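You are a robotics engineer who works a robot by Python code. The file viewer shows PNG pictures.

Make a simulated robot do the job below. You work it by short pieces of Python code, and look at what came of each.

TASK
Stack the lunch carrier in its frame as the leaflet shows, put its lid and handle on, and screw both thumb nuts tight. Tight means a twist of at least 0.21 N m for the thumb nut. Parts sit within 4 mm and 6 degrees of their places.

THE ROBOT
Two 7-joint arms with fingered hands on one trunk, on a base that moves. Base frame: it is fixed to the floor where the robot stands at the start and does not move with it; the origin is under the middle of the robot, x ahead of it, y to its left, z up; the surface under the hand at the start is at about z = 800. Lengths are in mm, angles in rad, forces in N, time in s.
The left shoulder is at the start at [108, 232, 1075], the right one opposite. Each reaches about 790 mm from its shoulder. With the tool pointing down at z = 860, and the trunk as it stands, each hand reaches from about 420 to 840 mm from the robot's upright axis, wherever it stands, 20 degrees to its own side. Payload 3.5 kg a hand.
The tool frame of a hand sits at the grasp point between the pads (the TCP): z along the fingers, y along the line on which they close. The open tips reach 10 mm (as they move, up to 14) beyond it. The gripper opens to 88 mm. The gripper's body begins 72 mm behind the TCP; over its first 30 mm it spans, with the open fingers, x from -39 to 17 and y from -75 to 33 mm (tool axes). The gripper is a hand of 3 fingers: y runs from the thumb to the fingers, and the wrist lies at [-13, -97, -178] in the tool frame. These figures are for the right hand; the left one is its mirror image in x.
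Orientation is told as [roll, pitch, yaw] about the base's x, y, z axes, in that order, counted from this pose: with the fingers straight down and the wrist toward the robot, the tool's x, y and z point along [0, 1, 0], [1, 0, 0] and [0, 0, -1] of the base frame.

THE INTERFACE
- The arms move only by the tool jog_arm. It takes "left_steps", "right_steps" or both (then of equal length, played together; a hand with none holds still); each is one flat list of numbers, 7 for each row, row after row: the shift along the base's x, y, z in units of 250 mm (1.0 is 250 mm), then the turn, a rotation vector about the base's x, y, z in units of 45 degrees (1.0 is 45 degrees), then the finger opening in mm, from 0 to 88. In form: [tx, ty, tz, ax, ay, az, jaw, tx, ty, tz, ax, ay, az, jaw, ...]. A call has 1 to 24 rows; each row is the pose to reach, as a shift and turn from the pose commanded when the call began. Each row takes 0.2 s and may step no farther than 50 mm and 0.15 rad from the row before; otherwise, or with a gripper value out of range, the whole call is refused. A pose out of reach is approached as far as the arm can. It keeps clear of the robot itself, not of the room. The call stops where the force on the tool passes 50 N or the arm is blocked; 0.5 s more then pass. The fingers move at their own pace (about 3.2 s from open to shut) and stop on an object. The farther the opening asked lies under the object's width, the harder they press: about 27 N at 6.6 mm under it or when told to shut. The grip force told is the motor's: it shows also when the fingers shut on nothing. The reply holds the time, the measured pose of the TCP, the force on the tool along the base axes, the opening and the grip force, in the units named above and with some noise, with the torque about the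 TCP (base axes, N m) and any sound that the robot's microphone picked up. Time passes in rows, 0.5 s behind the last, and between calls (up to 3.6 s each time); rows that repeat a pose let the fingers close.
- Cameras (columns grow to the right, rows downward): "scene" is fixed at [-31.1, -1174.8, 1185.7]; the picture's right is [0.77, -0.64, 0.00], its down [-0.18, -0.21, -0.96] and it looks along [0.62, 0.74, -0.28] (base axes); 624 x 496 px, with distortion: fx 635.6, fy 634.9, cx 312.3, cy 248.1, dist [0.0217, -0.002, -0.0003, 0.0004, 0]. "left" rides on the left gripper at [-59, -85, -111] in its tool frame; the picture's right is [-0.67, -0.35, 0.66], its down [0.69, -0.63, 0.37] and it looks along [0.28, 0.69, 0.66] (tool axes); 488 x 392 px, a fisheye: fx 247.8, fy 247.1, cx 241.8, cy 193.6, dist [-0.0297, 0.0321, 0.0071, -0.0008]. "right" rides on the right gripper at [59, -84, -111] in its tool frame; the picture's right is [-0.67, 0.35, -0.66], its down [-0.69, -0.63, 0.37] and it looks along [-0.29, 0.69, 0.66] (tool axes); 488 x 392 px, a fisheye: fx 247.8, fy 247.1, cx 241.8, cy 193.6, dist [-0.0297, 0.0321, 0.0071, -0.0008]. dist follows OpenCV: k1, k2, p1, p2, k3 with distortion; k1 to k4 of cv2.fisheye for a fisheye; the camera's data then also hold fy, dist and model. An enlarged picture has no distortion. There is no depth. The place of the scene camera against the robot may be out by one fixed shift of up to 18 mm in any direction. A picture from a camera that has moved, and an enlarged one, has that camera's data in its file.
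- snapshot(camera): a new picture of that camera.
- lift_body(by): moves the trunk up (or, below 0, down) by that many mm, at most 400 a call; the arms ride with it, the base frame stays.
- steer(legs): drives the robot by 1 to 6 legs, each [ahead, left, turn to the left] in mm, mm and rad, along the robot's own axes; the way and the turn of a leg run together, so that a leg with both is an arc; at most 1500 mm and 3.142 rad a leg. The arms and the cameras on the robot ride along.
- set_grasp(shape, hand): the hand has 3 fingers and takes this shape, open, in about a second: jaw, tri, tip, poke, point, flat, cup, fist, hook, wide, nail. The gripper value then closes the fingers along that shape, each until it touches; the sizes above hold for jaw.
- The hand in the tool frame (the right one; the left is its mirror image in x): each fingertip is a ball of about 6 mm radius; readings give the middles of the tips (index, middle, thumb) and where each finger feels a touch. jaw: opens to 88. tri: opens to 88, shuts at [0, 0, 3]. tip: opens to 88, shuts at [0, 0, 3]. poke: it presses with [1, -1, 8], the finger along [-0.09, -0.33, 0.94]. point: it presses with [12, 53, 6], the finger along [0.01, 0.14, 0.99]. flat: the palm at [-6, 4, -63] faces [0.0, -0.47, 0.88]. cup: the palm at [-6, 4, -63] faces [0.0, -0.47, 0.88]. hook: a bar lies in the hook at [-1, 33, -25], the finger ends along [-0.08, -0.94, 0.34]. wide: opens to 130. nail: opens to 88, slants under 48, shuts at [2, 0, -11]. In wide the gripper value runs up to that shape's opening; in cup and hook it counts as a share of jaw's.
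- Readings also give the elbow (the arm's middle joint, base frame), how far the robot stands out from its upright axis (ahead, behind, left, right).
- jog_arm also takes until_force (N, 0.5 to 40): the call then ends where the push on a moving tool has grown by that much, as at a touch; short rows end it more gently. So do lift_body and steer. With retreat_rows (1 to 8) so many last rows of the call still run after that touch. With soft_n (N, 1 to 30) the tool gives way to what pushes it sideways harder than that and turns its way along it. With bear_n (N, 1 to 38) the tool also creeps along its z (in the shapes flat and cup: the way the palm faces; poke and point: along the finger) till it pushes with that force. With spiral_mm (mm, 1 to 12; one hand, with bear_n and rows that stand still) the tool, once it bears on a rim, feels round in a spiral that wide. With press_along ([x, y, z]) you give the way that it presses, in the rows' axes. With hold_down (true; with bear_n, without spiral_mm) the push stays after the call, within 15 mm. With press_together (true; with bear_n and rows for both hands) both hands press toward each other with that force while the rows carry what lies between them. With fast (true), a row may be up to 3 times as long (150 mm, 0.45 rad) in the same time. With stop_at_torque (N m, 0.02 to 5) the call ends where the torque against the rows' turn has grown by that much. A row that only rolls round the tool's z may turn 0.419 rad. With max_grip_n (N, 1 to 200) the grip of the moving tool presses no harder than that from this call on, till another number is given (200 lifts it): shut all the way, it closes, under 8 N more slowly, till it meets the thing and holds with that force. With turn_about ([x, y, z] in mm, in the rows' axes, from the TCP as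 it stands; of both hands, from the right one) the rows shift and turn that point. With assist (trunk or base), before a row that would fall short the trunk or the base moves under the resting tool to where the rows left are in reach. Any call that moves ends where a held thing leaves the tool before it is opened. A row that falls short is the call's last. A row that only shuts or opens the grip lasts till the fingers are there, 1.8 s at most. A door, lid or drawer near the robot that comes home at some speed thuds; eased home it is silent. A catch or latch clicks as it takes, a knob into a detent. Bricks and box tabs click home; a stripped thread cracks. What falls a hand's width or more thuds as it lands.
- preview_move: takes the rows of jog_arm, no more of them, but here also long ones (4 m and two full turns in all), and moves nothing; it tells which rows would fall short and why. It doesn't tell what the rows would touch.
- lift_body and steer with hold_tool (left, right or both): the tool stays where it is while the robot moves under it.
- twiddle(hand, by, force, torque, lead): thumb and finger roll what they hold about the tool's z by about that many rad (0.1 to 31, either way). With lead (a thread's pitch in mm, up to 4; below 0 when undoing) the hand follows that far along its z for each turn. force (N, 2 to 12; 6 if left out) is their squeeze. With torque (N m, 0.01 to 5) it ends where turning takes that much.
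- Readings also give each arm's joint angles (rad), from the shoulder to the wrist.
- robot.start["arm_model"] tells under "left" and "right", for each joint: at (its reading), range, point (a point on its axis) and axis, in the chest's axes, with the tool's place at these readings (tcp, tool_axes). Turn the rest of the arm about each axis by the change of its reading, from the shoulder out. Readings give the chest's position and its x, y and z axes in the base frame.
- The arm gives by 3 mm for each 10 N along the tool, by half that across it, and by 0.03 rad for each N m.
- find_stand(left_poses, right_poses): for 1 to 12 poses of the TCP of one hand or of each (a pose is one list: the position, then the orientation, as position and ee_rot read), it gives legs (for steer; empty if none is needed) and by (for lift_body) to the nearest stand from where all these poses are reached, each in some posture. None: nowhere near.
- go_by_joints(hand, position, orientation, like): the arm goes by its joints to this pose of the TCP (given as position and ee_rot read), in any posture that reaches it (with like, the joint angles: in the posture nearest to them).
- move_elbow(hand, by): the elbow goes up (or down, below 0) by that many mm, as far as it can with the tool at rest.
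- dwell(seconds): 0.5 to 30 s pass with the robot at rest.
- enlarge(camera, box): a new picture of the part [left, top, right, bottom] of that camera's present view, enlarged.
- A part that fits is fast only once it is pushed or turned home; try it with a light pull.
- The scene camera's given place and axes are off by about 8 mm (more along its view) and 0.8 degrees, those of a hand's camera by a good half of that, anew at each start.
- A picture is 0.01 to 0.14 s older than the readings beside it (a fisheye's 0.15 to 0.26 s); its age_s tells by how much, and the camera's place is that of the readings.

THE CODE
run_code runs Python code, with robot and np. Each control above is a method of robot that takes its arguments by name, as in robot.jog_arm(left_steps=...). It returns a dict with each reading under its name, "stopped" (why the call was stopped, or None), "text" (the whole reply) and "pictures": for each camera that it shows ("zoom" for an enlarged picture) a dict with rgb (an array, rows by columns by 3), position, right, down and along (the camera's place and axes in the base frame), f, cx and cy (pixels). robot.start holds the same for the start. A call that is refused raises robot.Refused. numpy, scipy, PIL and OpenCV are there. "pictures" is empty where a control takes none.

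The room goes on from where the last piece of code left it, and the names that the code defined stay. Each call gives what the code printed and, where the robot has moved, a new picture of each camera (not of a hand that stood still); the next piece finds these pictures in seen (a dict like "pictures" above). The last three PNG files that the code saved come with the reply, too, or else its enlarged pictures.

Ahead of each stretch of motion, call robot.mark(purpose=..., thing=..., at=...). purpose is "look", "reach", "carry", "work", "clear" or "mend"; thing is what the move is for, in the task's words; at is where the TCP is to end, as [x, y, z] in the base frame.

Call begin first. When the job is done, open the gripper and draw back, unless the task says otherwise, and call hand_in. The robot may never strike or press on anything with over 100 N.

Request:
begin()

```text
The code runs in /workdir/runs/start0.
time_s: 0.0
left_position: [541.5, 86.1, 1113.1]
left_ee_rot: [0.0, 0.002, 0.002]
left_ft_force: [0.2, 0.2, -1.5]
left_ft_torque: [0.01, -0.04, 0.02]
left_finger_gap: 87.9
left_grasp_force: 0.0
left_shape: jaw
left_fingertips: [[-4.8, 49.4, 2.9], [9.2, 50.2, 2.8], [0.6, -49.7, 0.6]]
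left_joint angles: [2.077, 0.986, -1.066, 1.763, 2.11, -2.093, 1.929]
left_elbow: [354.9, 357.3, 1193.4]
right_position: [470.8, -304.1, 1145.0]
right_ee_rot: [0.001, 0.0, 0.0]
right_ft_force: [0.2, 0.0, 0.4]
right_ft_torque: [0.03, 0.01, 0.05]
right_finger_gap: 87.8
right_grasp_force: 0.1
right_shape: jaw
right_fingertips: [[5.4, 49.4, 1.7], [-8.9, 49.7, 2.6], [-0.8, -49.9, 1.4]]
right_joint angles: [1.899, 1.688, -0.859, 1.965, -2.119, 1.995, -3.009]
right_elbow: [206.6, -500.1, 1177.7]
trunk travel left (down, up): [-144.0, 310.0]
robot x, y, heading: [-1.8, -2.8, 0.007]
stands out: [605.0, 235.0, 421.0, 567.0]
chest position: [51.1, -0.1, 1060.0]
chest axes: [[0.9671, 0.0002, -0.2545], [0.0, 1.0, 0.0008], [0.2545, -0.0008, 0.9671]]
at 0 s; pictures: scene, right, left
```

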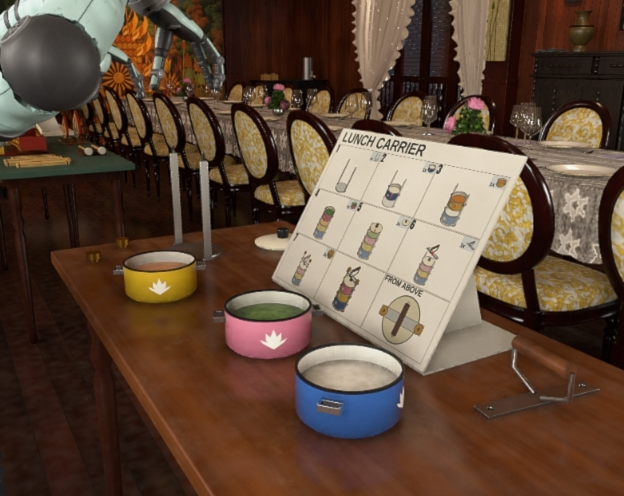

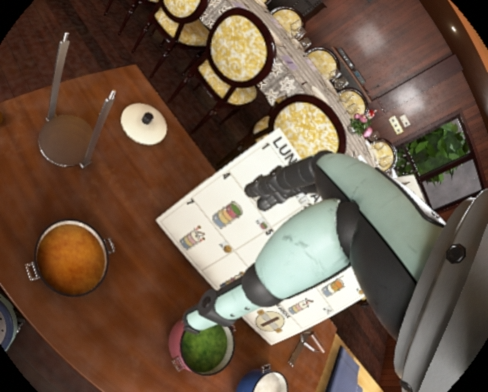

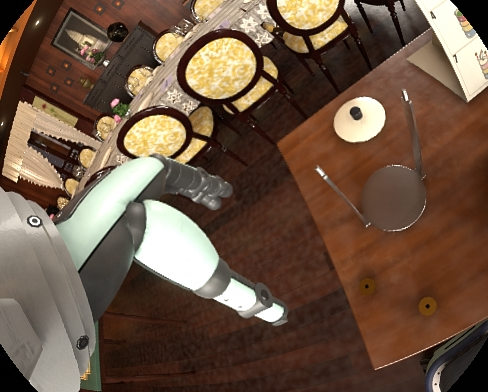

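```python
from PIL import Image
import cv2
def Z(cam,box,name=None):
    r=robot.enlarge(camera=cam,box=box)
    p=r['pictures']['zoom']
    if name: Image.fromarray(p['rgb']).save(name)
    return p
p=Z('scene',[265,115,535,380],'a.png')
print(p['rgb'].shape,{k:v for k,v in p.items() if k!='rgb'})
print(robot.start.keys())
for c,v in robot.start['pictures'].items(): print(c,{k:x for k,x in v.items() if k!='rgb'})
print(robot.start['arm_model'])
Z('scene',[320,140,425,225],'b.png');Z('scene',[410,155,520,245],'c.png');
```

```text
(497, 624, 3) {'position': array([  -31.1, -1174.8,  1185.7]), 'right': array([ 0.7676, -0.6409,  0.    ]), 'down': array([-0.1784, -0.2137, -0.9605]), 'along': array([ 0.6156,  0.7373, -0.2784]), 'f': 1191.0, 'cx': 148.2, 'cy': 249.3, 'age_s': 0.11}
dict_keys(['stopped', 'text', 'time_s', 'left_position', 'left_ee_rot', 'left_ft_force', 'left_ft_torque', 'left_finger_gap', 'left_grasp_force', 'left_shape', 'left_fingertips', 'left_joint angles', 'left_elbow', 'right_position', 'right_ee_rot', 'right_ft_force', 'right_ft_torque', 'right_finger_gap', 'right_grasp_force', 'right_shape', 'right_fingertips', 'right_joint angles', 'right_elbow', 'trunk travel left (down, up)', 'robot x, y, heading', 'stands out', 'chest position', 'chest axes', 'pictures', 'arm_model'])
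scene {'position': array([  -31.1, -1174.8,  1185.7]), 'right': array([ 0.7676, -0.6409,  0.    ]), 'down': array([-0.1784, -0.2137, -0.9605]), 'along': array([ 0.6156,  0.7373, -0.2784]), 'f': 635.6, 'cx': 312.3, 'cy': 248.1, 'fy': 634.9, 'dist': array([ 0.0217, -0.002 , -0.0003,  0.0004,  0.    ]), 'model': 'radial', 'age_s': 0.11}
right {'position': array([ 385. , -246.7, 1257.4]), 'right': array([ 0.3498, -0.6711,  0.6536]), 'down': array([-0.6292, -0.6852, -0.3668]), 'along': array([ 0.6941, -0.2829, -0.6619]), 'f': 247.8, 'cx': 241.8, 'cy': 193.6, 'fy': 247.1, 'dist': array([-0.0297,  0.0321,  0.0071, -0.0008]), 'model': 'fisheye', 'age_s': 0.252}
left {'position': array([ 456.2,   27.8, 1225.4]), 'right': array([-0.3486, -0.6709, -0.6545]), 'down': array([-0.6311,  0.6843, -0.3653]), 'along': array([ 0.693 ,  0.2857, -0.6619]), 'f': 247.8, 'cx': 241.8, 'cy': 193.6, 'fy': 247.1, 'dist': array([-0.0297,  0.0321,  0.0071, -0.0008]), 'model': 'fisheye', 'age_s': 0.246}
{'left': {'at': [2.07659, 0.98681, -1.0664, 1.76278, 2.1094, -2.09282, 1.92841], 'range': [[-1.15192, 2.96706], [-0.40143, 2.56563], [-2.56563, 2.56563], [0.03491, 2.51327], [-2.86234, 2.86234], [-2.86234, 2.86234], [-3.00197, 3.00197]], 'point': [[35.7, 173.9, 0.3], [53.0, 232.5, 28.6], [114.0, 277.3, 78.0], [263.3, 357.1, 206.8], [294.5, 281.4, 256.8], [317.1, 100.7, 324.7], [360.4, 100.7, 290.8]], 'axis': [[0.0009, -0.9556, -0.2948], [-0.4877, -0.2578, 0.8341], [-0.6745, -0.4953, -0.5475], [0.6948, -0.1752, -0.6975], [-0.1163, 0.9297, -0.3494], [-0.8943, 0.3021, -0.33], [-0.7869, 0.0004, 0.6171]], 'slides': [False, False, False, False, False, False, False], 'tcp': [456.4, 87.9, 177.8], 'tool_axes': [[-0.0007, 1.0, -0.0015], [0.9664, 0.001, 0.257], [0.257, -0.0012, -0.9664]]}, 'right': {'at': [1.89962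, 1.68721, -0.85905, 1.96489, -2.11831, 1.99439, -3.00877], 'range': [[-1.15192, 2.96706], [-0.40143, 2.56563], [-2.56563, 2.56563], [0.03491, 2.51327], [-2.86234, 2.86234], [-2.86234, 2.86234], [-3.00197, 3.00197]], 'point': [[35.6, -172.1, 0.6], [54.4, -231.7, 25.9], [69.8, -315.0, 57.3], [120.1, -498.1, 153.3], [165.6, -453.4, 225.0], [240.9, -315.3, 339.1], [284.1, -315.3, 305.2]], 'axis': [[-0.0013, -0.9551, 0.2963], [0.3263, -0.2805, -0.9027], [0.1712, -0.9216, 0.3483], [-0.8543, 0.0372, 0.5185], [0.3874, 0.7105, 0.5874], [0.3227, 0.8581, -0.3994], [0.7867, -0.0002, -0.6173]], 'slides': [False, False, False, False, False, False, False], 'tcp': [380.2, -302.7, 192.2], 'tool_axes': [[-0.0001, 1.0, -0.0005], [0.9665, 0.0002, 0.2568], [0.2568, -0.0005, -0.9665]]}}
at 0 s; pictures: a.png, b.png, c.png
```

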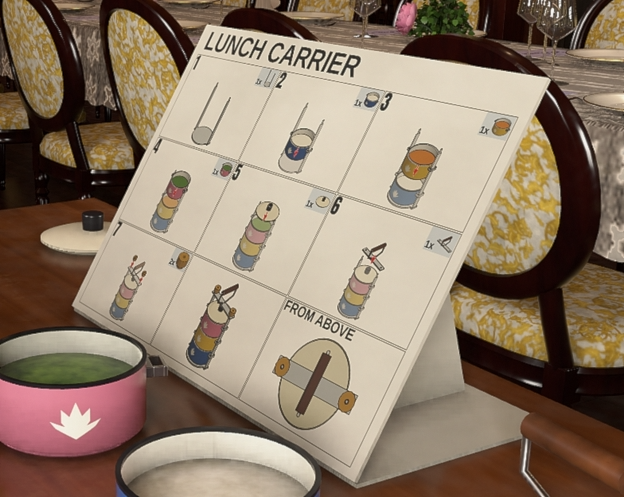

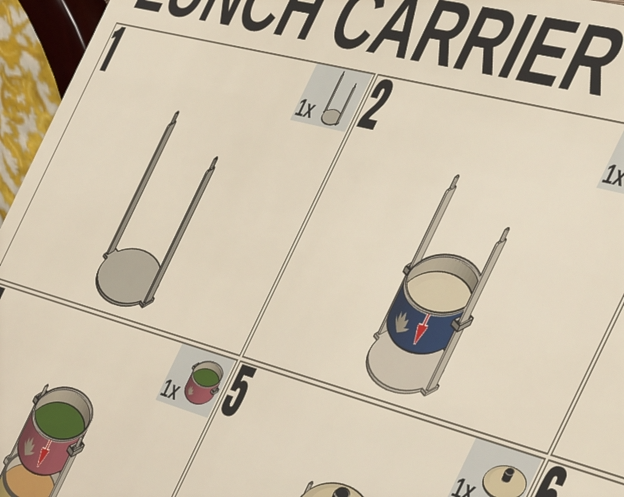

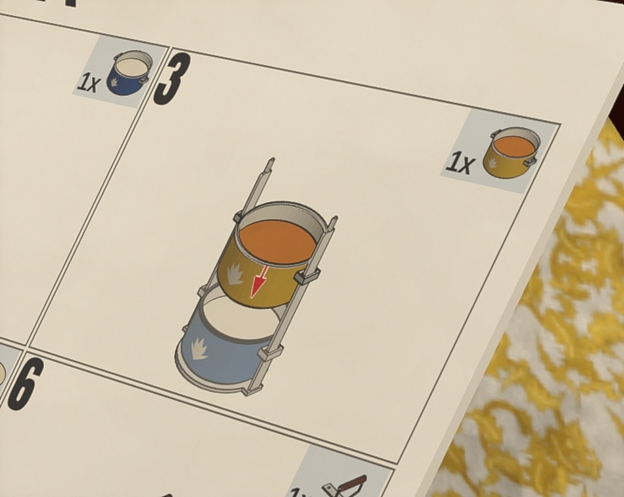

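```python
Z('scene',[300,185,410,275],'a.png');Z('scene',[370,220,490,355],'b.png');Z('scene',[275,230,385,320],'c.png');
```

```text
at 0 s; pictures: a.png, b.png, c.png
```

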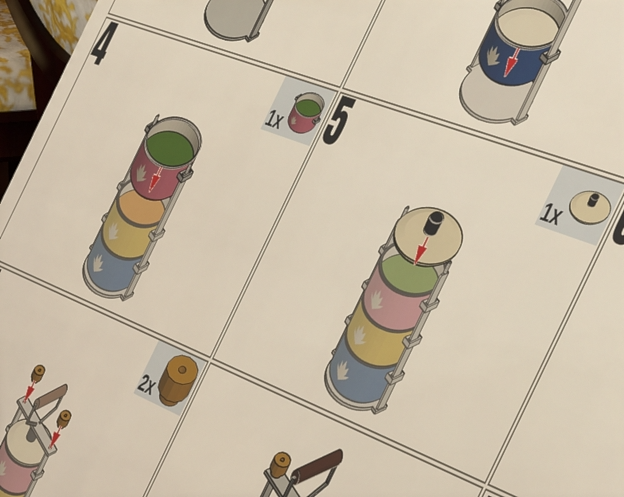

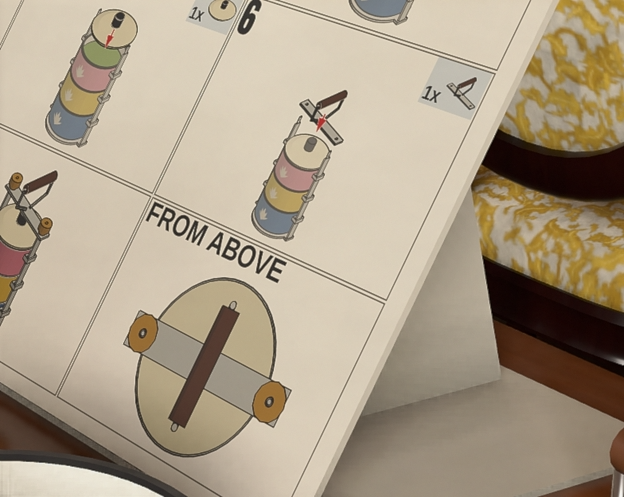

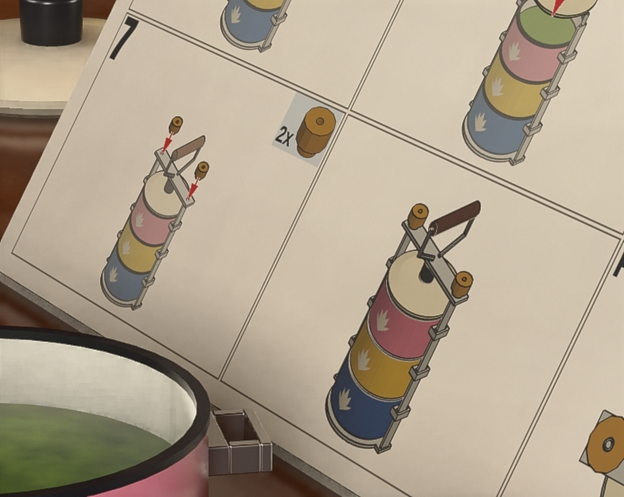

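```python
Z('scene',[70,140,300,320],'a.png');Z('scene',[200,270,420,445],'b.png');Z('scene',[460,320,610,440],'c.png');
```

```text
at 0 s; pictures: a.png, b.png, c.png
```

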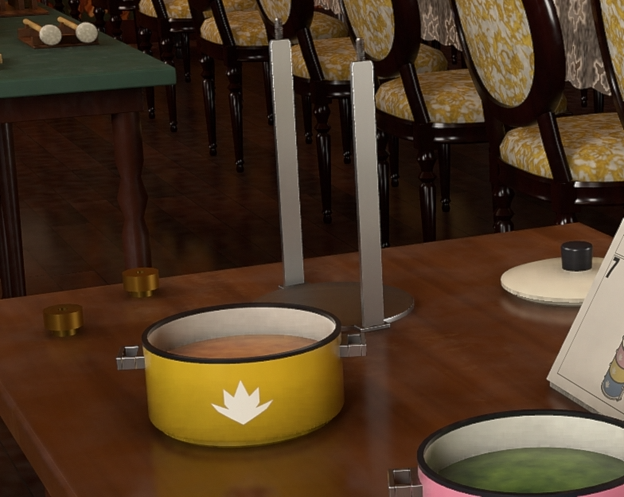

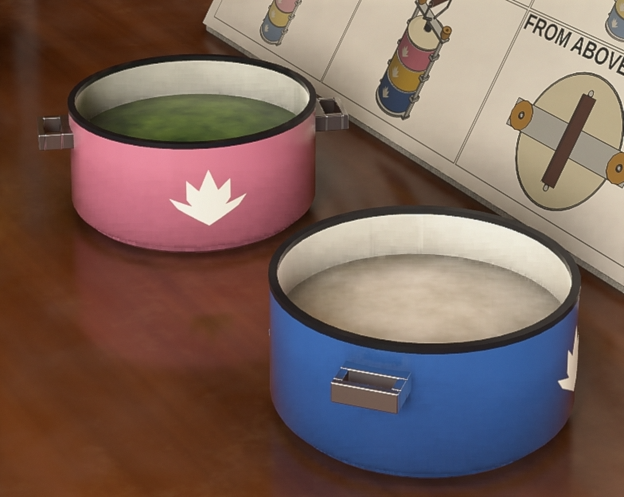

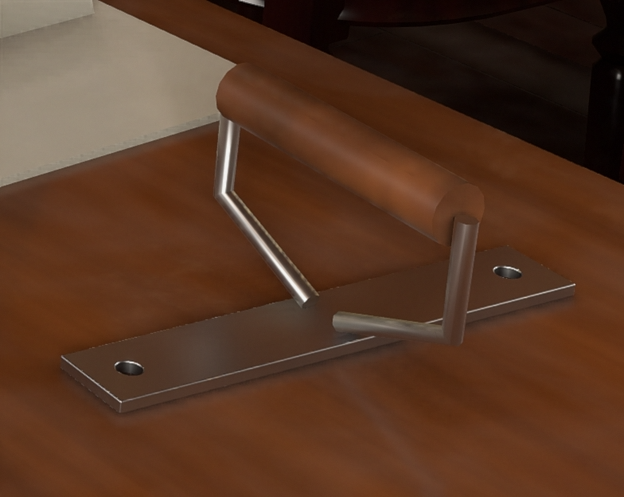

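```python
Z('left',[300,70,460,250],'a.png');Z('right',[20,20,180,180],'b.png');Z('right',[10,200,130,310],'c.png');
```

```text
at 0 s; pictures: a.png, b.png, c.png
```

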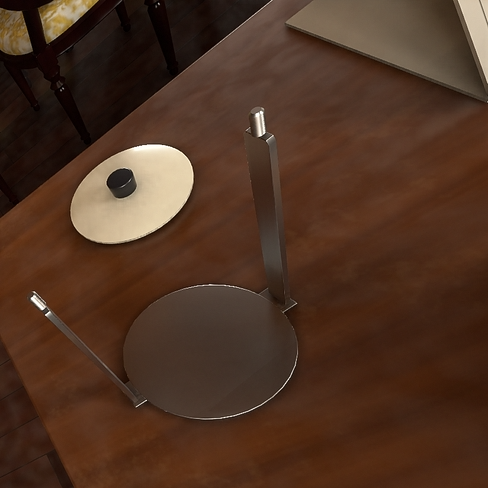

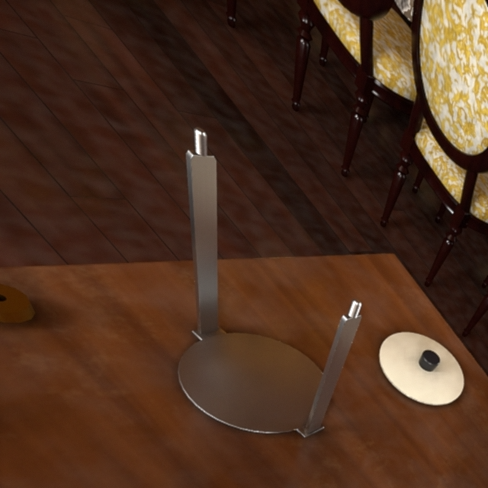

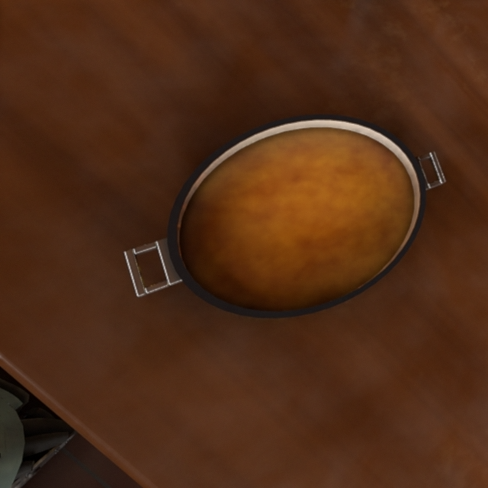

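```python
Z('scene',[75,225,145,275],'a.png');Z('scene',[280,335,420,445],'b.png');Z('right',[160,290,340,392],'c.png');
```

```text
at 0 s; pictures: a.png, b.png, c.png
```

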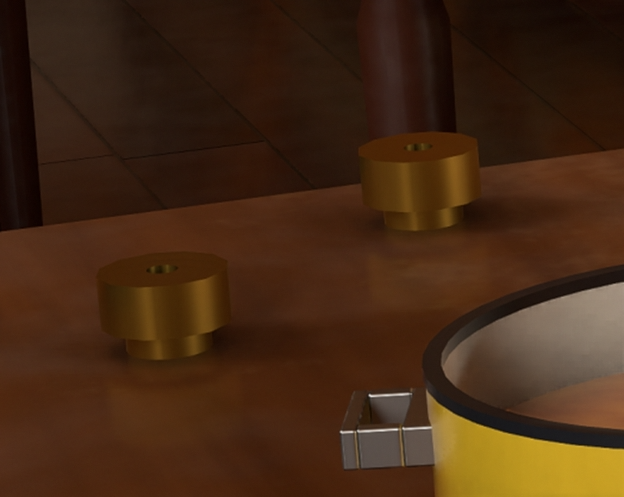

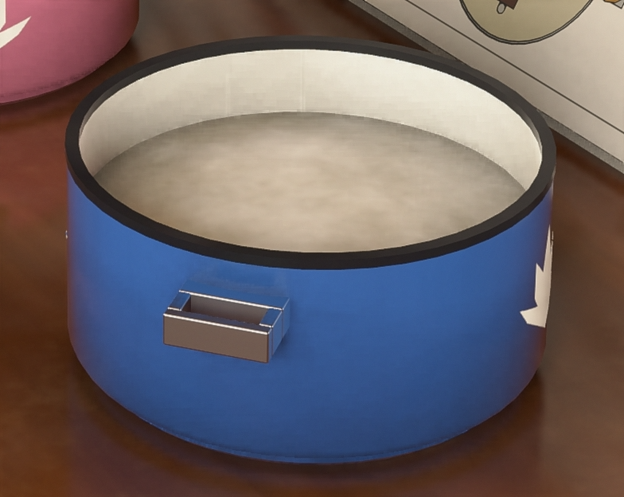

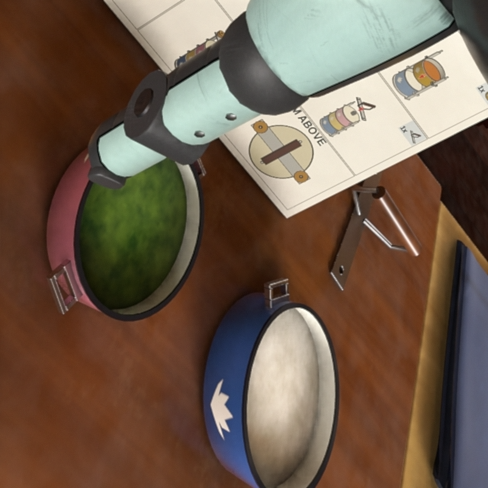

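```python
import numpy as np, pickle
from scipy.spatial.transform import Rotation as Rot
from scipy.optimize import least_squares
np.set_printoptions(precision=2,suppress=True,linewidth=160)
def camR(p):
    R=np.array([p['right'],p['down'],p['along']],float).T
    u,s,vt=np.linalg.svd(R); return u@vt
def Kmat(p): return np.array([[p['f'],0,p['cx']],[0,p.get('fy',p['f']),p['cy']],[0,0,1.]])
def rayc(p,uv):
    uv=np.array(uv,float).reshape(-1,1,2)
    if p.get('model')=='fisheye': n=cv2.fisheye.undistortPoints(uv,Kmat(p),np.array(p['dist'],float)).reshape(-1,2)
    elif p.get('model')=='radial': n=cv2.undistortPoints(uv,Kmat(p),np.array(p['dist'],float)).reshape(-1,2)
    else: n=(uv.reshape(-1,2)-[p['cx'],p['cy']])/[p['f'],p.get('fy',p['f'])]
    d=np.c_[n,np.ones(len(n))]; return d/np.linalg.norm(d,axis=1)[:,None]
def ray(p,uv): return rayc(p,uv)@camR(p).T
def onz(p,uv,z):
    d=ray(p,uv); o=np.array(p['position'],float); r=o+d*((z-o[2])/d[:,2])[:,None]
    return r[0] if len(r)==1 else r
def proj(p,X):
    X=(np.array(X,float).reshape(-1,3)-p['position'])@camR(p)
    if p.get('model')=='fisheye':
        r=np.hypot(X[:,0],X[:,1]); th=np.arctan2(r,X[:,2]); k=p['dist']
        td=th*(1+k[0]*th**2+k[1]*th**4+k[2]*th**6+k[3]*th**8)
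        return X[:,:2]/np.maximum(r,1e-9)[:,None]*td[:,None]*[p['f'],p['fy']]+[p['cx'],p['cy']]
    if p.get('model')=='radial':
        return cv2.projectPoints(X.reshape(-1,1,3),np.zeros(3),np.zeros(3),Kmat(p),np.array(p['dist'],float))[0].reshape(-1,2)
    return X[:,:2]/X[:,2:]*[p['f'],p.get('fy',p['f'])]+[p['cx'],p['cy']]
def tri(obs):
    A=np.zeros((3,3));b=np.zeros(3);L=[]
    for p,uv in obs:
        d=ray(p,uv)[0];M=np.eye(3)-np.outer(d,d);A+=M;b+=M@p['position'];L.append((M,p['position']))
    X=np.linalg.solve(A,b);return X,np.array([np.linalg.norm(M@(X-o)) for M,o in L])
S0=robot.start['pictures']
sc,rc,lc=S0['scene'],S0['right'],S0['left']
print('stud far',tri([(sc,(173,147)),(rc,(67,33)),(lc,(318,167))]))
print('stud near',tri([(sc,(203,154)),(rc,(114,91)),(lc,(404,90))]))
print('lid knob',tri([(sc,(283,230)),(rc,(148,117)),(lc,(355,111))]))
print('nut1',tri([(sc,(122,240)),(lc,(368,285))]))
print('nut2',tri([(sc,(93,254)),(lc,(428,306))]))
print('frame c',tri([(sc,(198,250)),(lc,(394,198)),(rc,(66,140))]))
print('yellow',tri([(sc,(160,261)),(rc,(71,258))]))
print('pink',tri([(sc,(268,305)),(rc,(207,347))]))
print('blue',onz(sc,(350,368),858))
print('handle',onz(sc,(491,408),804),onz(sc,(582,386),804))
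print('table',onz(sc,(51,252),800),onz(sc,(213,495),800),onz(lc,(375,368),800),onz(lc,(278,143),800),onz(sc,(623,372),800))
print('leaflet',onz(sc,(272,279),800),onz(sc,(423,375),800),onz(sc,(518,335),800))
for n,b in [('left',[300,70,460,250]),('right',[20,20,180,180]),('right',[10,200,130,310])]:
    p=Z(n,b);print({k:v for k,v in p.items() if k!='rgb'})
```

```text
stud far (array([ 608.31,   23.63, 1019.74]), array([12.12, 10.76,  7.93]))
stud near (array([ 600.34, -107.64, 1017.66]), array([10.67, 11.37,  8.33]))
lid knob (array([ 779.68, -118.33,  842.12]), array([ 8.67, 10.9 ,  9.87]))
nut1 (array([513.36,  93.41, 823.47]), array([14.62, 14.62]))
nut2 (array([427.24,  38.07, 819.11]), array([13.86, 13.86]))
frame c (array([608.58, -41.85, 807.69]), array([5.46, 7.79, 9.2 ]))
yellow (array([ 435.11, -223.89,  865.95]), array([6.19, 6.19]))
pink (array([ 452.29, -500.88,  863.89]), array([0.83, 0.83]))
blue [ 416.21 -704.98  858.  ]
handle [ 546.25 -804.53  804.  ] [ 676.54 -844.53  804.  ]
table [375.71 179.94 800.  ] [ 221.92 -727.7   800.  ] [404.49 156.35 800.  ] [937.58  53.93 800.  ] [ 760.49 -855.74  800.  ]
leaflet [ 631.13 -264.29  800.  ] [ 554.28 -696.3   800.  ] [ 759.04 -702.65  800.  ]
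{'position': array([ 456.2,   27.8, 1225.4]), 'right': array([-0.35, -0.67, -0.65]), 'down': array([-0.63,  0.68, -0.37]), 'along': array([ 0.69,  0.29, -0.66]), 'f': 434.5, 'cx': -105.1, 'cy': 342.3, 'age_s': 0.246}
{'position': array([ 385. , -246.7, 1257.4]), 'right': array([ 0.35, -0.67,  0.65]), 'down': array([-0.63, -0.69, -0.37]), 'along': array([ 0.69, -0.28, -0.66]), 'f': 365.6, 'cx': 581.3, 'cy': 482.3, 'age_s': 0.252}
{'position': array([ 385. , -246.7, 1257.4]), 'right': array([ 0.35, -0.67,  0.65]), 'down': array([-0.63, -0.69, -0.37]), 'along': array([ 0.69, -0.28, -0.66]), 'f': 481.0, 'cx': 722.1, 'cy': 55.1, 'age_s': 0.252}
at 0 s; pictures: 017_zoom.png, 018_zoom.png, 019_zoom.png
```

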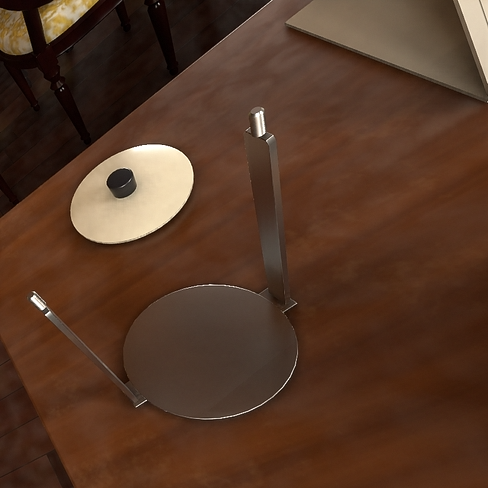

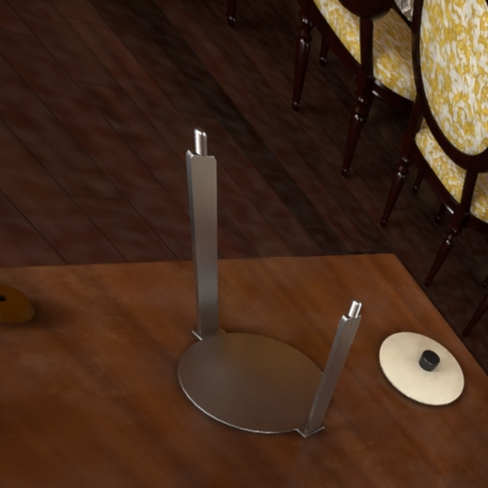

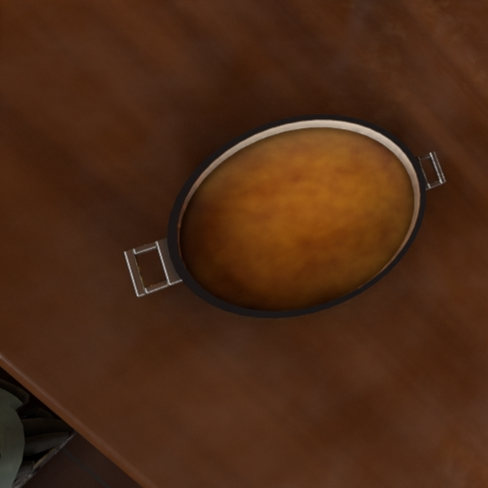

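```python
from PIL import ImageDraw
PIC={}
state={'r':robot.start}
R0=np.array([[0,1,0],[1,0,0],[0,0,-1.]]).T
def Rtool(rpy): return Rot.from_euler('xyz',rpy).as_matrix()@R0
def snap(cam): return robot.snapshot(camera=cam)['pictures'][cam]
def zoom(cam,uv,hw,name):
    W,H=(624,496) if cam=='scene' else (488,392)
    u,v=uv; u=min(max(u,hw),W-hw); v=min(max(v,hw),H-hw)
    box=[int(round(u-hw)),int(round(v-hw)),int(round(u+hw)),int(round(v+hw))]
    p=dict(robot.enlarge(camera=cam,box=box)['pictures']['zoom']);p['cam']=cam
    p['t']=state['r']['time_s']
    if cam!='scene':
        p['tcp']=np.array(state['r'][cam+'_position']);p['rpy']=np.array(state['r'][cam+'_ee_rot'])
    PIC[name]=p;return p
def view(p,box=None,s=None,gam=0.7,lines=None,pts=None,size=700,title=None):
    if isinstance(p,str): title=title or p; p=PIC[p]
    im=p['rgb'];H,W=im.shape[:2]
    if box is None: box=[0,0,W,H]
    l,t,r,b=[int(round(x)) for x in box]
    if s is None: s=size/max(r-l,b-t)
    M=np.array([[s,0,-(l-.5)*s-.5],[0,s,-(t-.5)*s-.5]])
    o=cv2.warpAffine(im,M,(int((r-l)*s),int((b-t)*s)),flags=cv2.INTER_CUBIC)
    o=(255*(o/255.)**gam).astype(np.uint8)
    T=lambda q:(np.array(q,float).reshape(-1,2)@M[:,:2].T+M[:,2])
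    for L in (lines or []):
        cv2.polylines(o,[np.round(np.clip(T(L),-1e5,1e5)*16).astype(np.int32)],False,(0,255,0),1,cv2.LINE_AA,4)
    if pts is not None:
        for q in T(pts): cv2.circle(o,tuple(np.round(np.clip(q,-1e5,1e5)*16).astype(int).tolist()),32,(255,0,0),-1,cv2.LINE_AA,4)
    step=[x for x in (5,10,20,50,100,200) if x*s>=45][0]
    for u in range(int(np.ceil(l/step))*step,r,step):
        x=int(round(T([u,0])[0,0]));cv2.line(o,(x,0),(x,8),(0,255,255),1);cv2.putText(o,str(u),(x-10,20),0,0.38,(0,255,255),1)
        for v in range(int(np.ceil(t/step))*step,b,step):
            y=int(round(T([0,v])[0,1]));cv2.drawMarker(o,(x,y),(0,255,255),0,3,1)
    for v in range(int(np.ceil(t/step))*step,b,step):
        y=int(round(T([0,v])[0,1]));cv2.line(o,(0,y),(8,y),(0,255,255),1);cv2.putText(o,str(v),(10,y+4),0,0.38,(0,255,255),1)
    if title: cv2.putText(o,title,(40,o.shape[0]-8),0,0.55,(255,255,0),1)
    return o
def save(name,ims,cols=2):
    if not isinstance(ims,list): ims=[ims]
    h=max(i.shape[0] for i in ims);w=max(i.shape[1] for i in ims);cols=min(cols,len(ims));rows=(len(ims)+cols-1)//cols
    o=np.zeros((rows*h,cols*w,3),np.uint8)
    for k,i in enumerate(ims): o[k//cols*h:k//cols*h+i.shape[0],k%cols*w:k%cols*w+i.shape[1]]=i
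    Image.fromarray(o).save(name)
zoom('scene',(188,160),35,'s_top');zoom('scene',(197,250),35,'s_base')
zoom('left',(320,170),20,'l0_A');zoom('left',(405,95),20,'l0_B');zoom('left',(394,198),42,'l0_base')
zoom('right',(66,38),20,'r0_A');zoom('right',(112,95),20,'r0_B');zoom('right',(66,140),40,'r0_base')
save('a.png',[view('s_top'),view('s_base')]);save('b.png',[view('l0_A',size=488),view('l0_B',size=488),view('l0_base',size=488)],3);save('c.png',[view('r0_A',size=488),view('r0_B',size=488),view('r0_base',size=488)],3)
for k,p in PIC.items(): print(k,p['f'],p['position'],p['along'].tolist())
```

```text
s_top 4510.4 [  -31.1 -1174.8  1185.7] [0.6156, 0.7373, -0.2784]
s_base 4505.3 [  -31.1 -1174.8  1185.7] [0.6156, 0.7373, -0.2784]
l0_A 1820.5 [ 456.2   27.8 1225.4] [0.693, 0.2857, -0.6619]
l0_B 1462.6 [ 456.2   27.8 1225.4] [0.693, 0.2857, -0.6619]
l0_base 903.2 [ 456.2   27.8 1225.4] [0.693, 0.2857, -0.6619]
r0_A 1075.1 [ 385.  -246.7 1257.4] [0.6941, -0.2829, -0.6619]
r0_B 1799.5 [ 385.  -246.7 1257.4] [0.6941, -0.2829, -0.6619]
r0_base 744.1 [ 385.  -246.7 1257.4] [0.6941, -0.2829, -0.6619]
at 0 s; pictures: a.png, b.png, c.png
```

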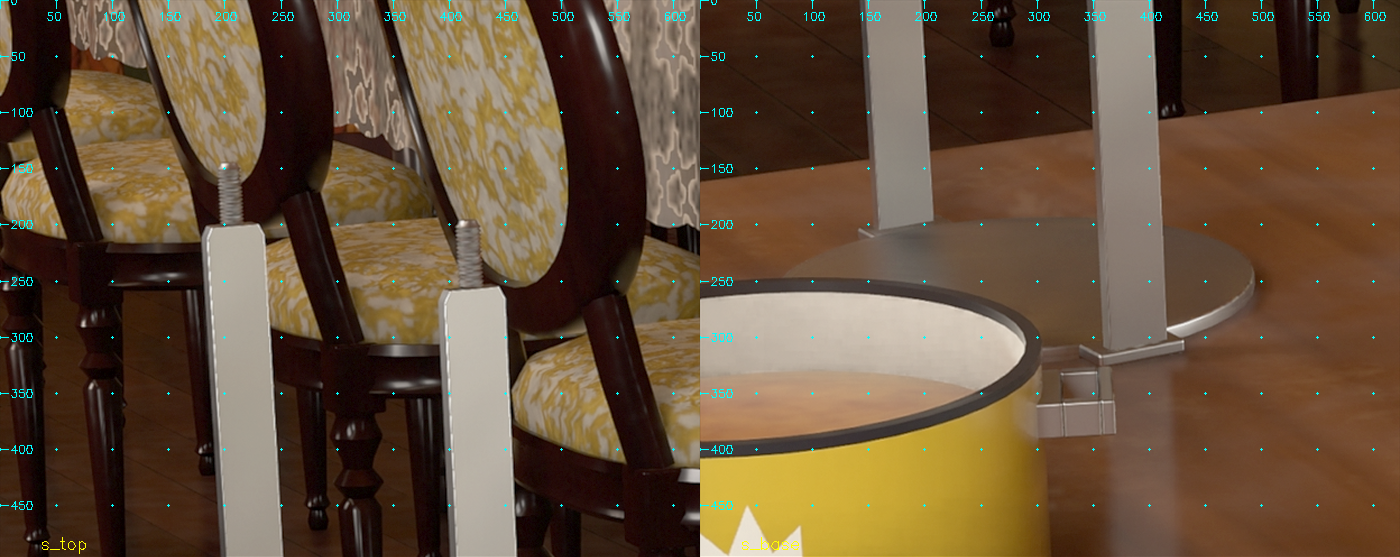

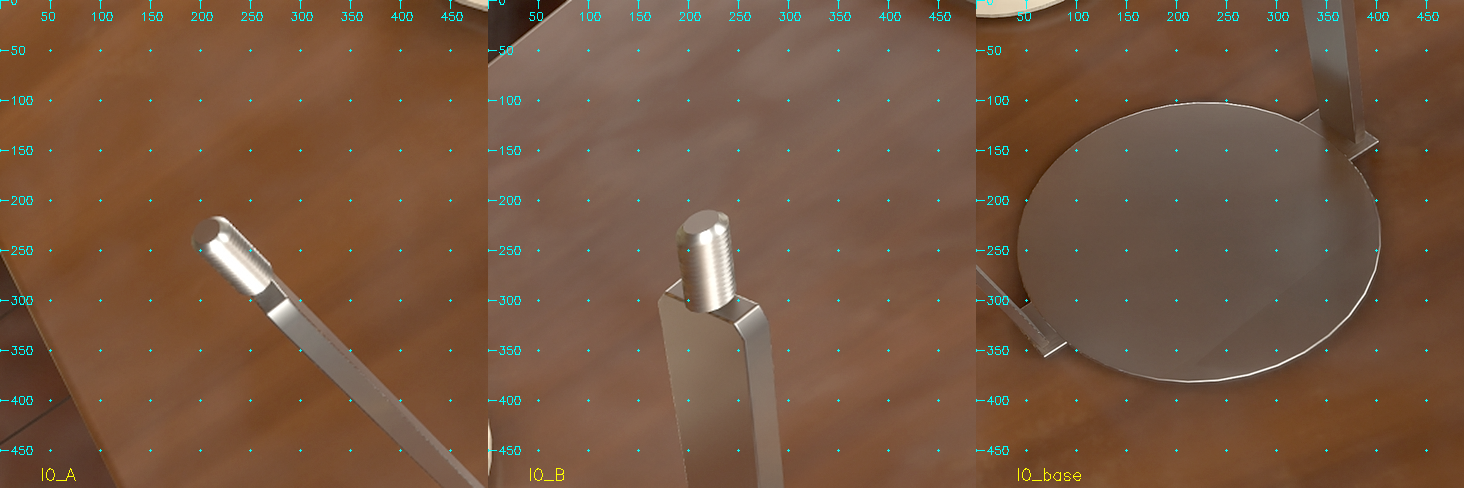

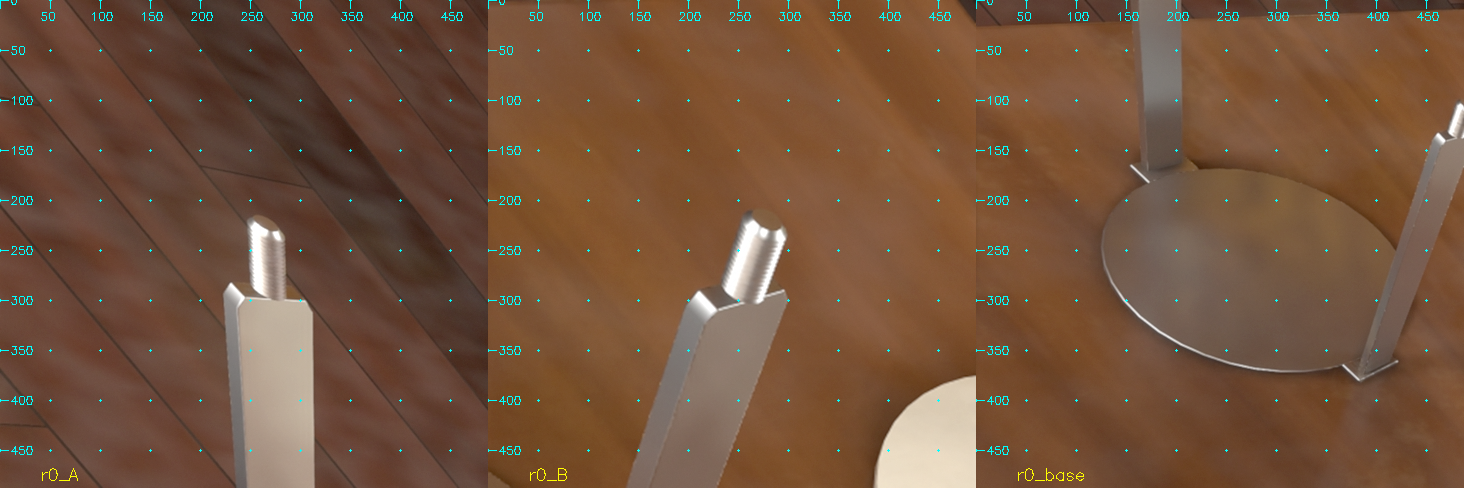

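```python
zoom('scene',(108,250),35,'s_nuts');zoom('scene',(280,255),35,'s_lid')
zoom('left',(368,286),18,'l0_n1');zoom('left',(428,306),18,'l0_n2');zoom('left',(358,118),30,'l0_lid');zoom('left',(455,80),33,'l0_leaf')
zoom('right',(145,122),28,'r0_lid');zoom('right',(175,225),28,'r0_leaf');zoom('right',(275,322),28,'r0_leaf2');zoom('right',(280,150),28,'r0_leaf3')
zoom('right',(135,70),20,'r0_tc');zoom('left',(280,145),20,'l0_tc')
save('a.png',[view('s_nuts',s=1),view('s_lid',s=1)]);save('b.png',[view(n,size=488) for n in ['l0_n1','l0_n2','l0_lid','l0_leaf','l0_tc']],3);save('c.png',[view(n,size=488) for n in ['r0_lid','r0_leaf','r0_leaf2','r0_leaf3','r0_tc']],3)
```

```text
at 0 s; pictures: a.png, b.png, c.png
```

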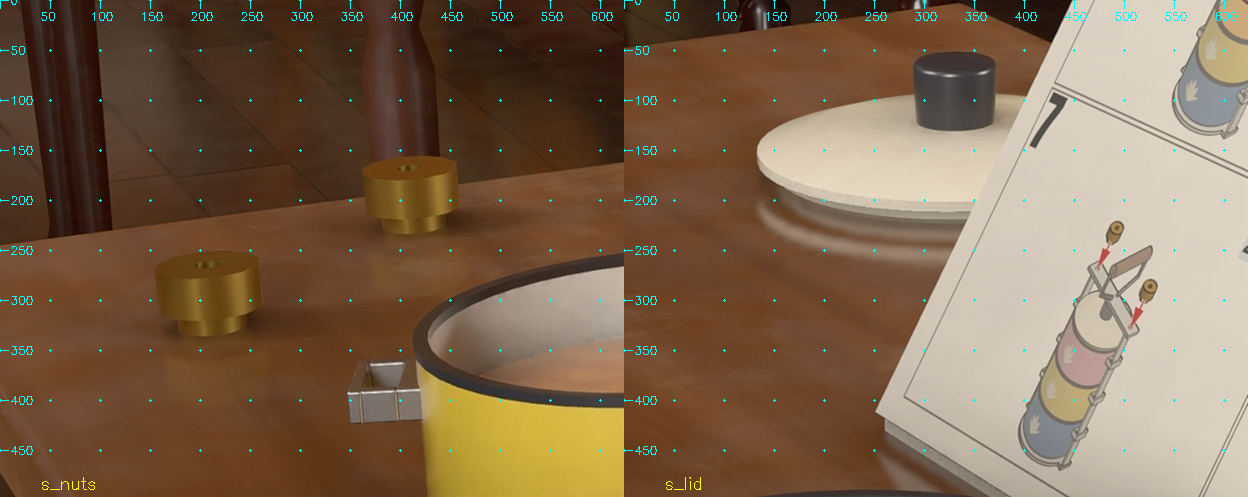

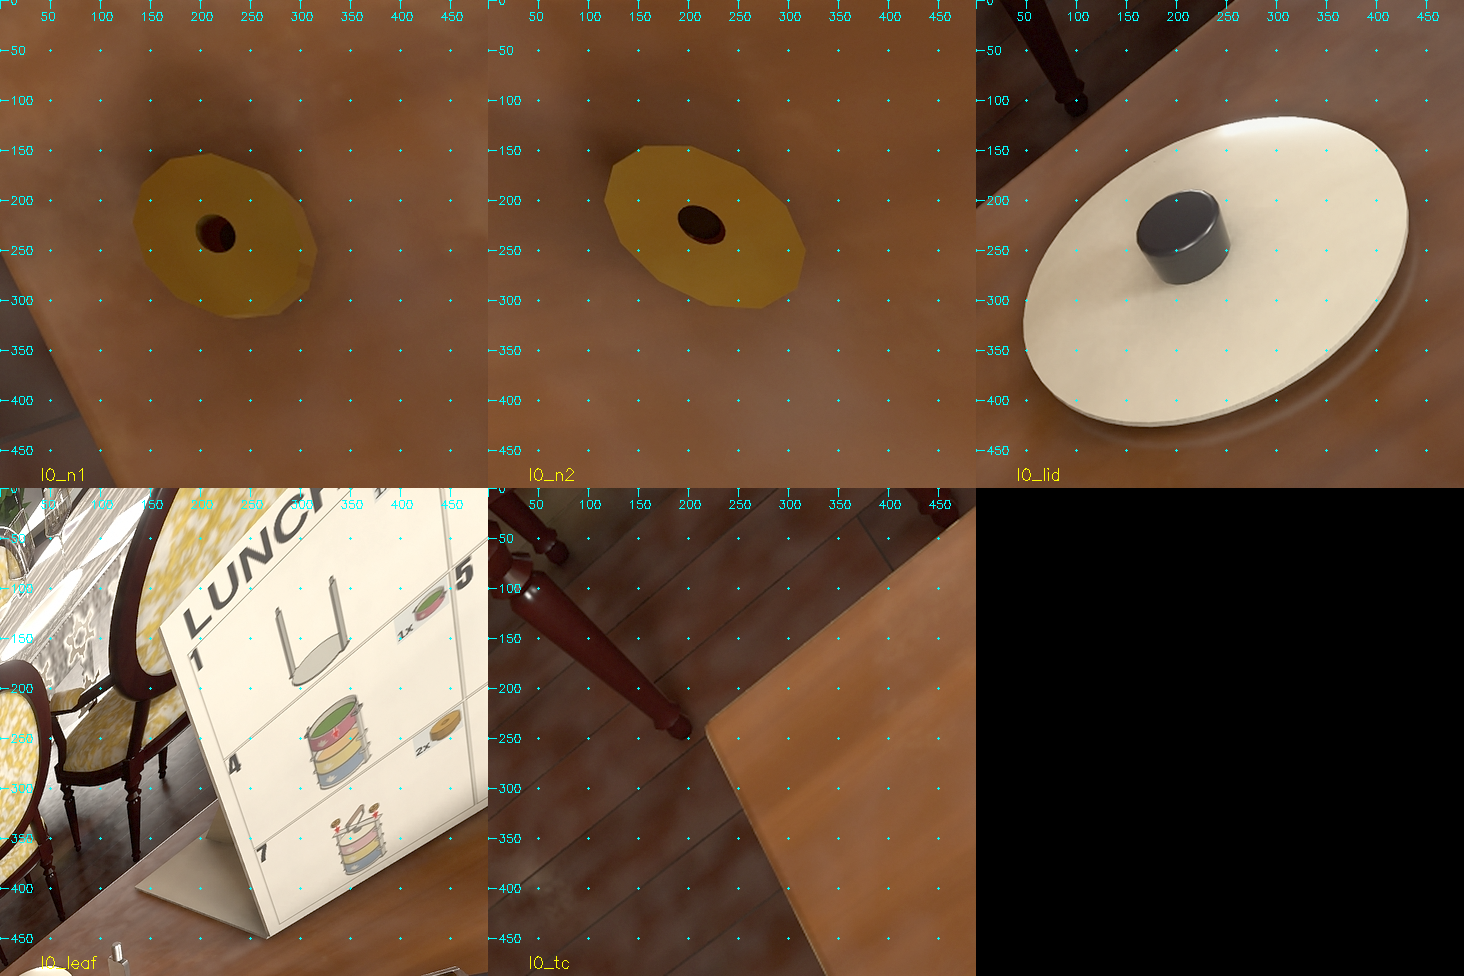

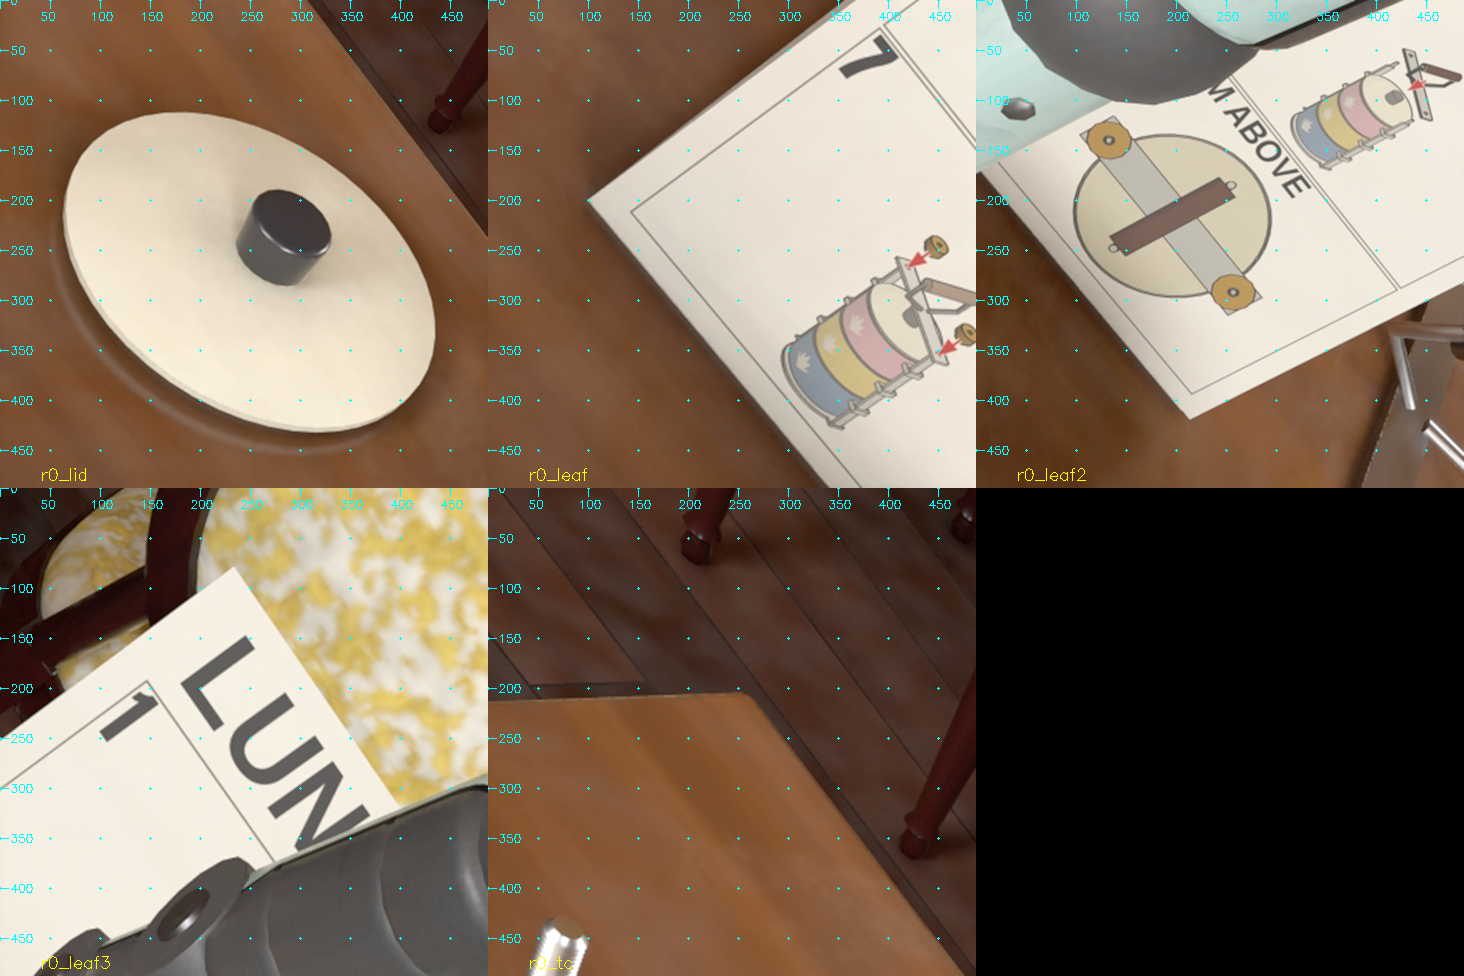

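```python
zoom('scene',(160,275),45,'s_Y');zoom('scene',(268,322),48,'s_P');zoom('scene',(350,390),52,'s_Bl');zoom('scene',(535,380),55,'s_H');zoom('scene',(405,335),45,'s_leaf2');zoom('scene',(360,150),35,'s_leaf3')
zoom('right',(70,260),50,'r0_Y');zoom('right',(32,271),18,'r0_Y1');zoom('right',(109,245),18,'r0_Y2');zoom('right',(205,348),38,'r0_P');zoom('right',(265,368),24,'r0_Bl');zoom('right',(305,348),24,'r0_H')
save('a.png',[view(n,s=1) for n in ['s_Y','s_P','s_Bl','s_H']],2);save('b.png',[view(n,s=1) for n in ['s_leaf2','s_leaf3']],2);save('c.png',[view(n,size=488) for n in ['r0_Y','r0_Y1','r0_Y2','r0_P','r0_Bl','r0_H']],3)
```

```text
at 0 s; pictures: a.png, b.png, c.png
```

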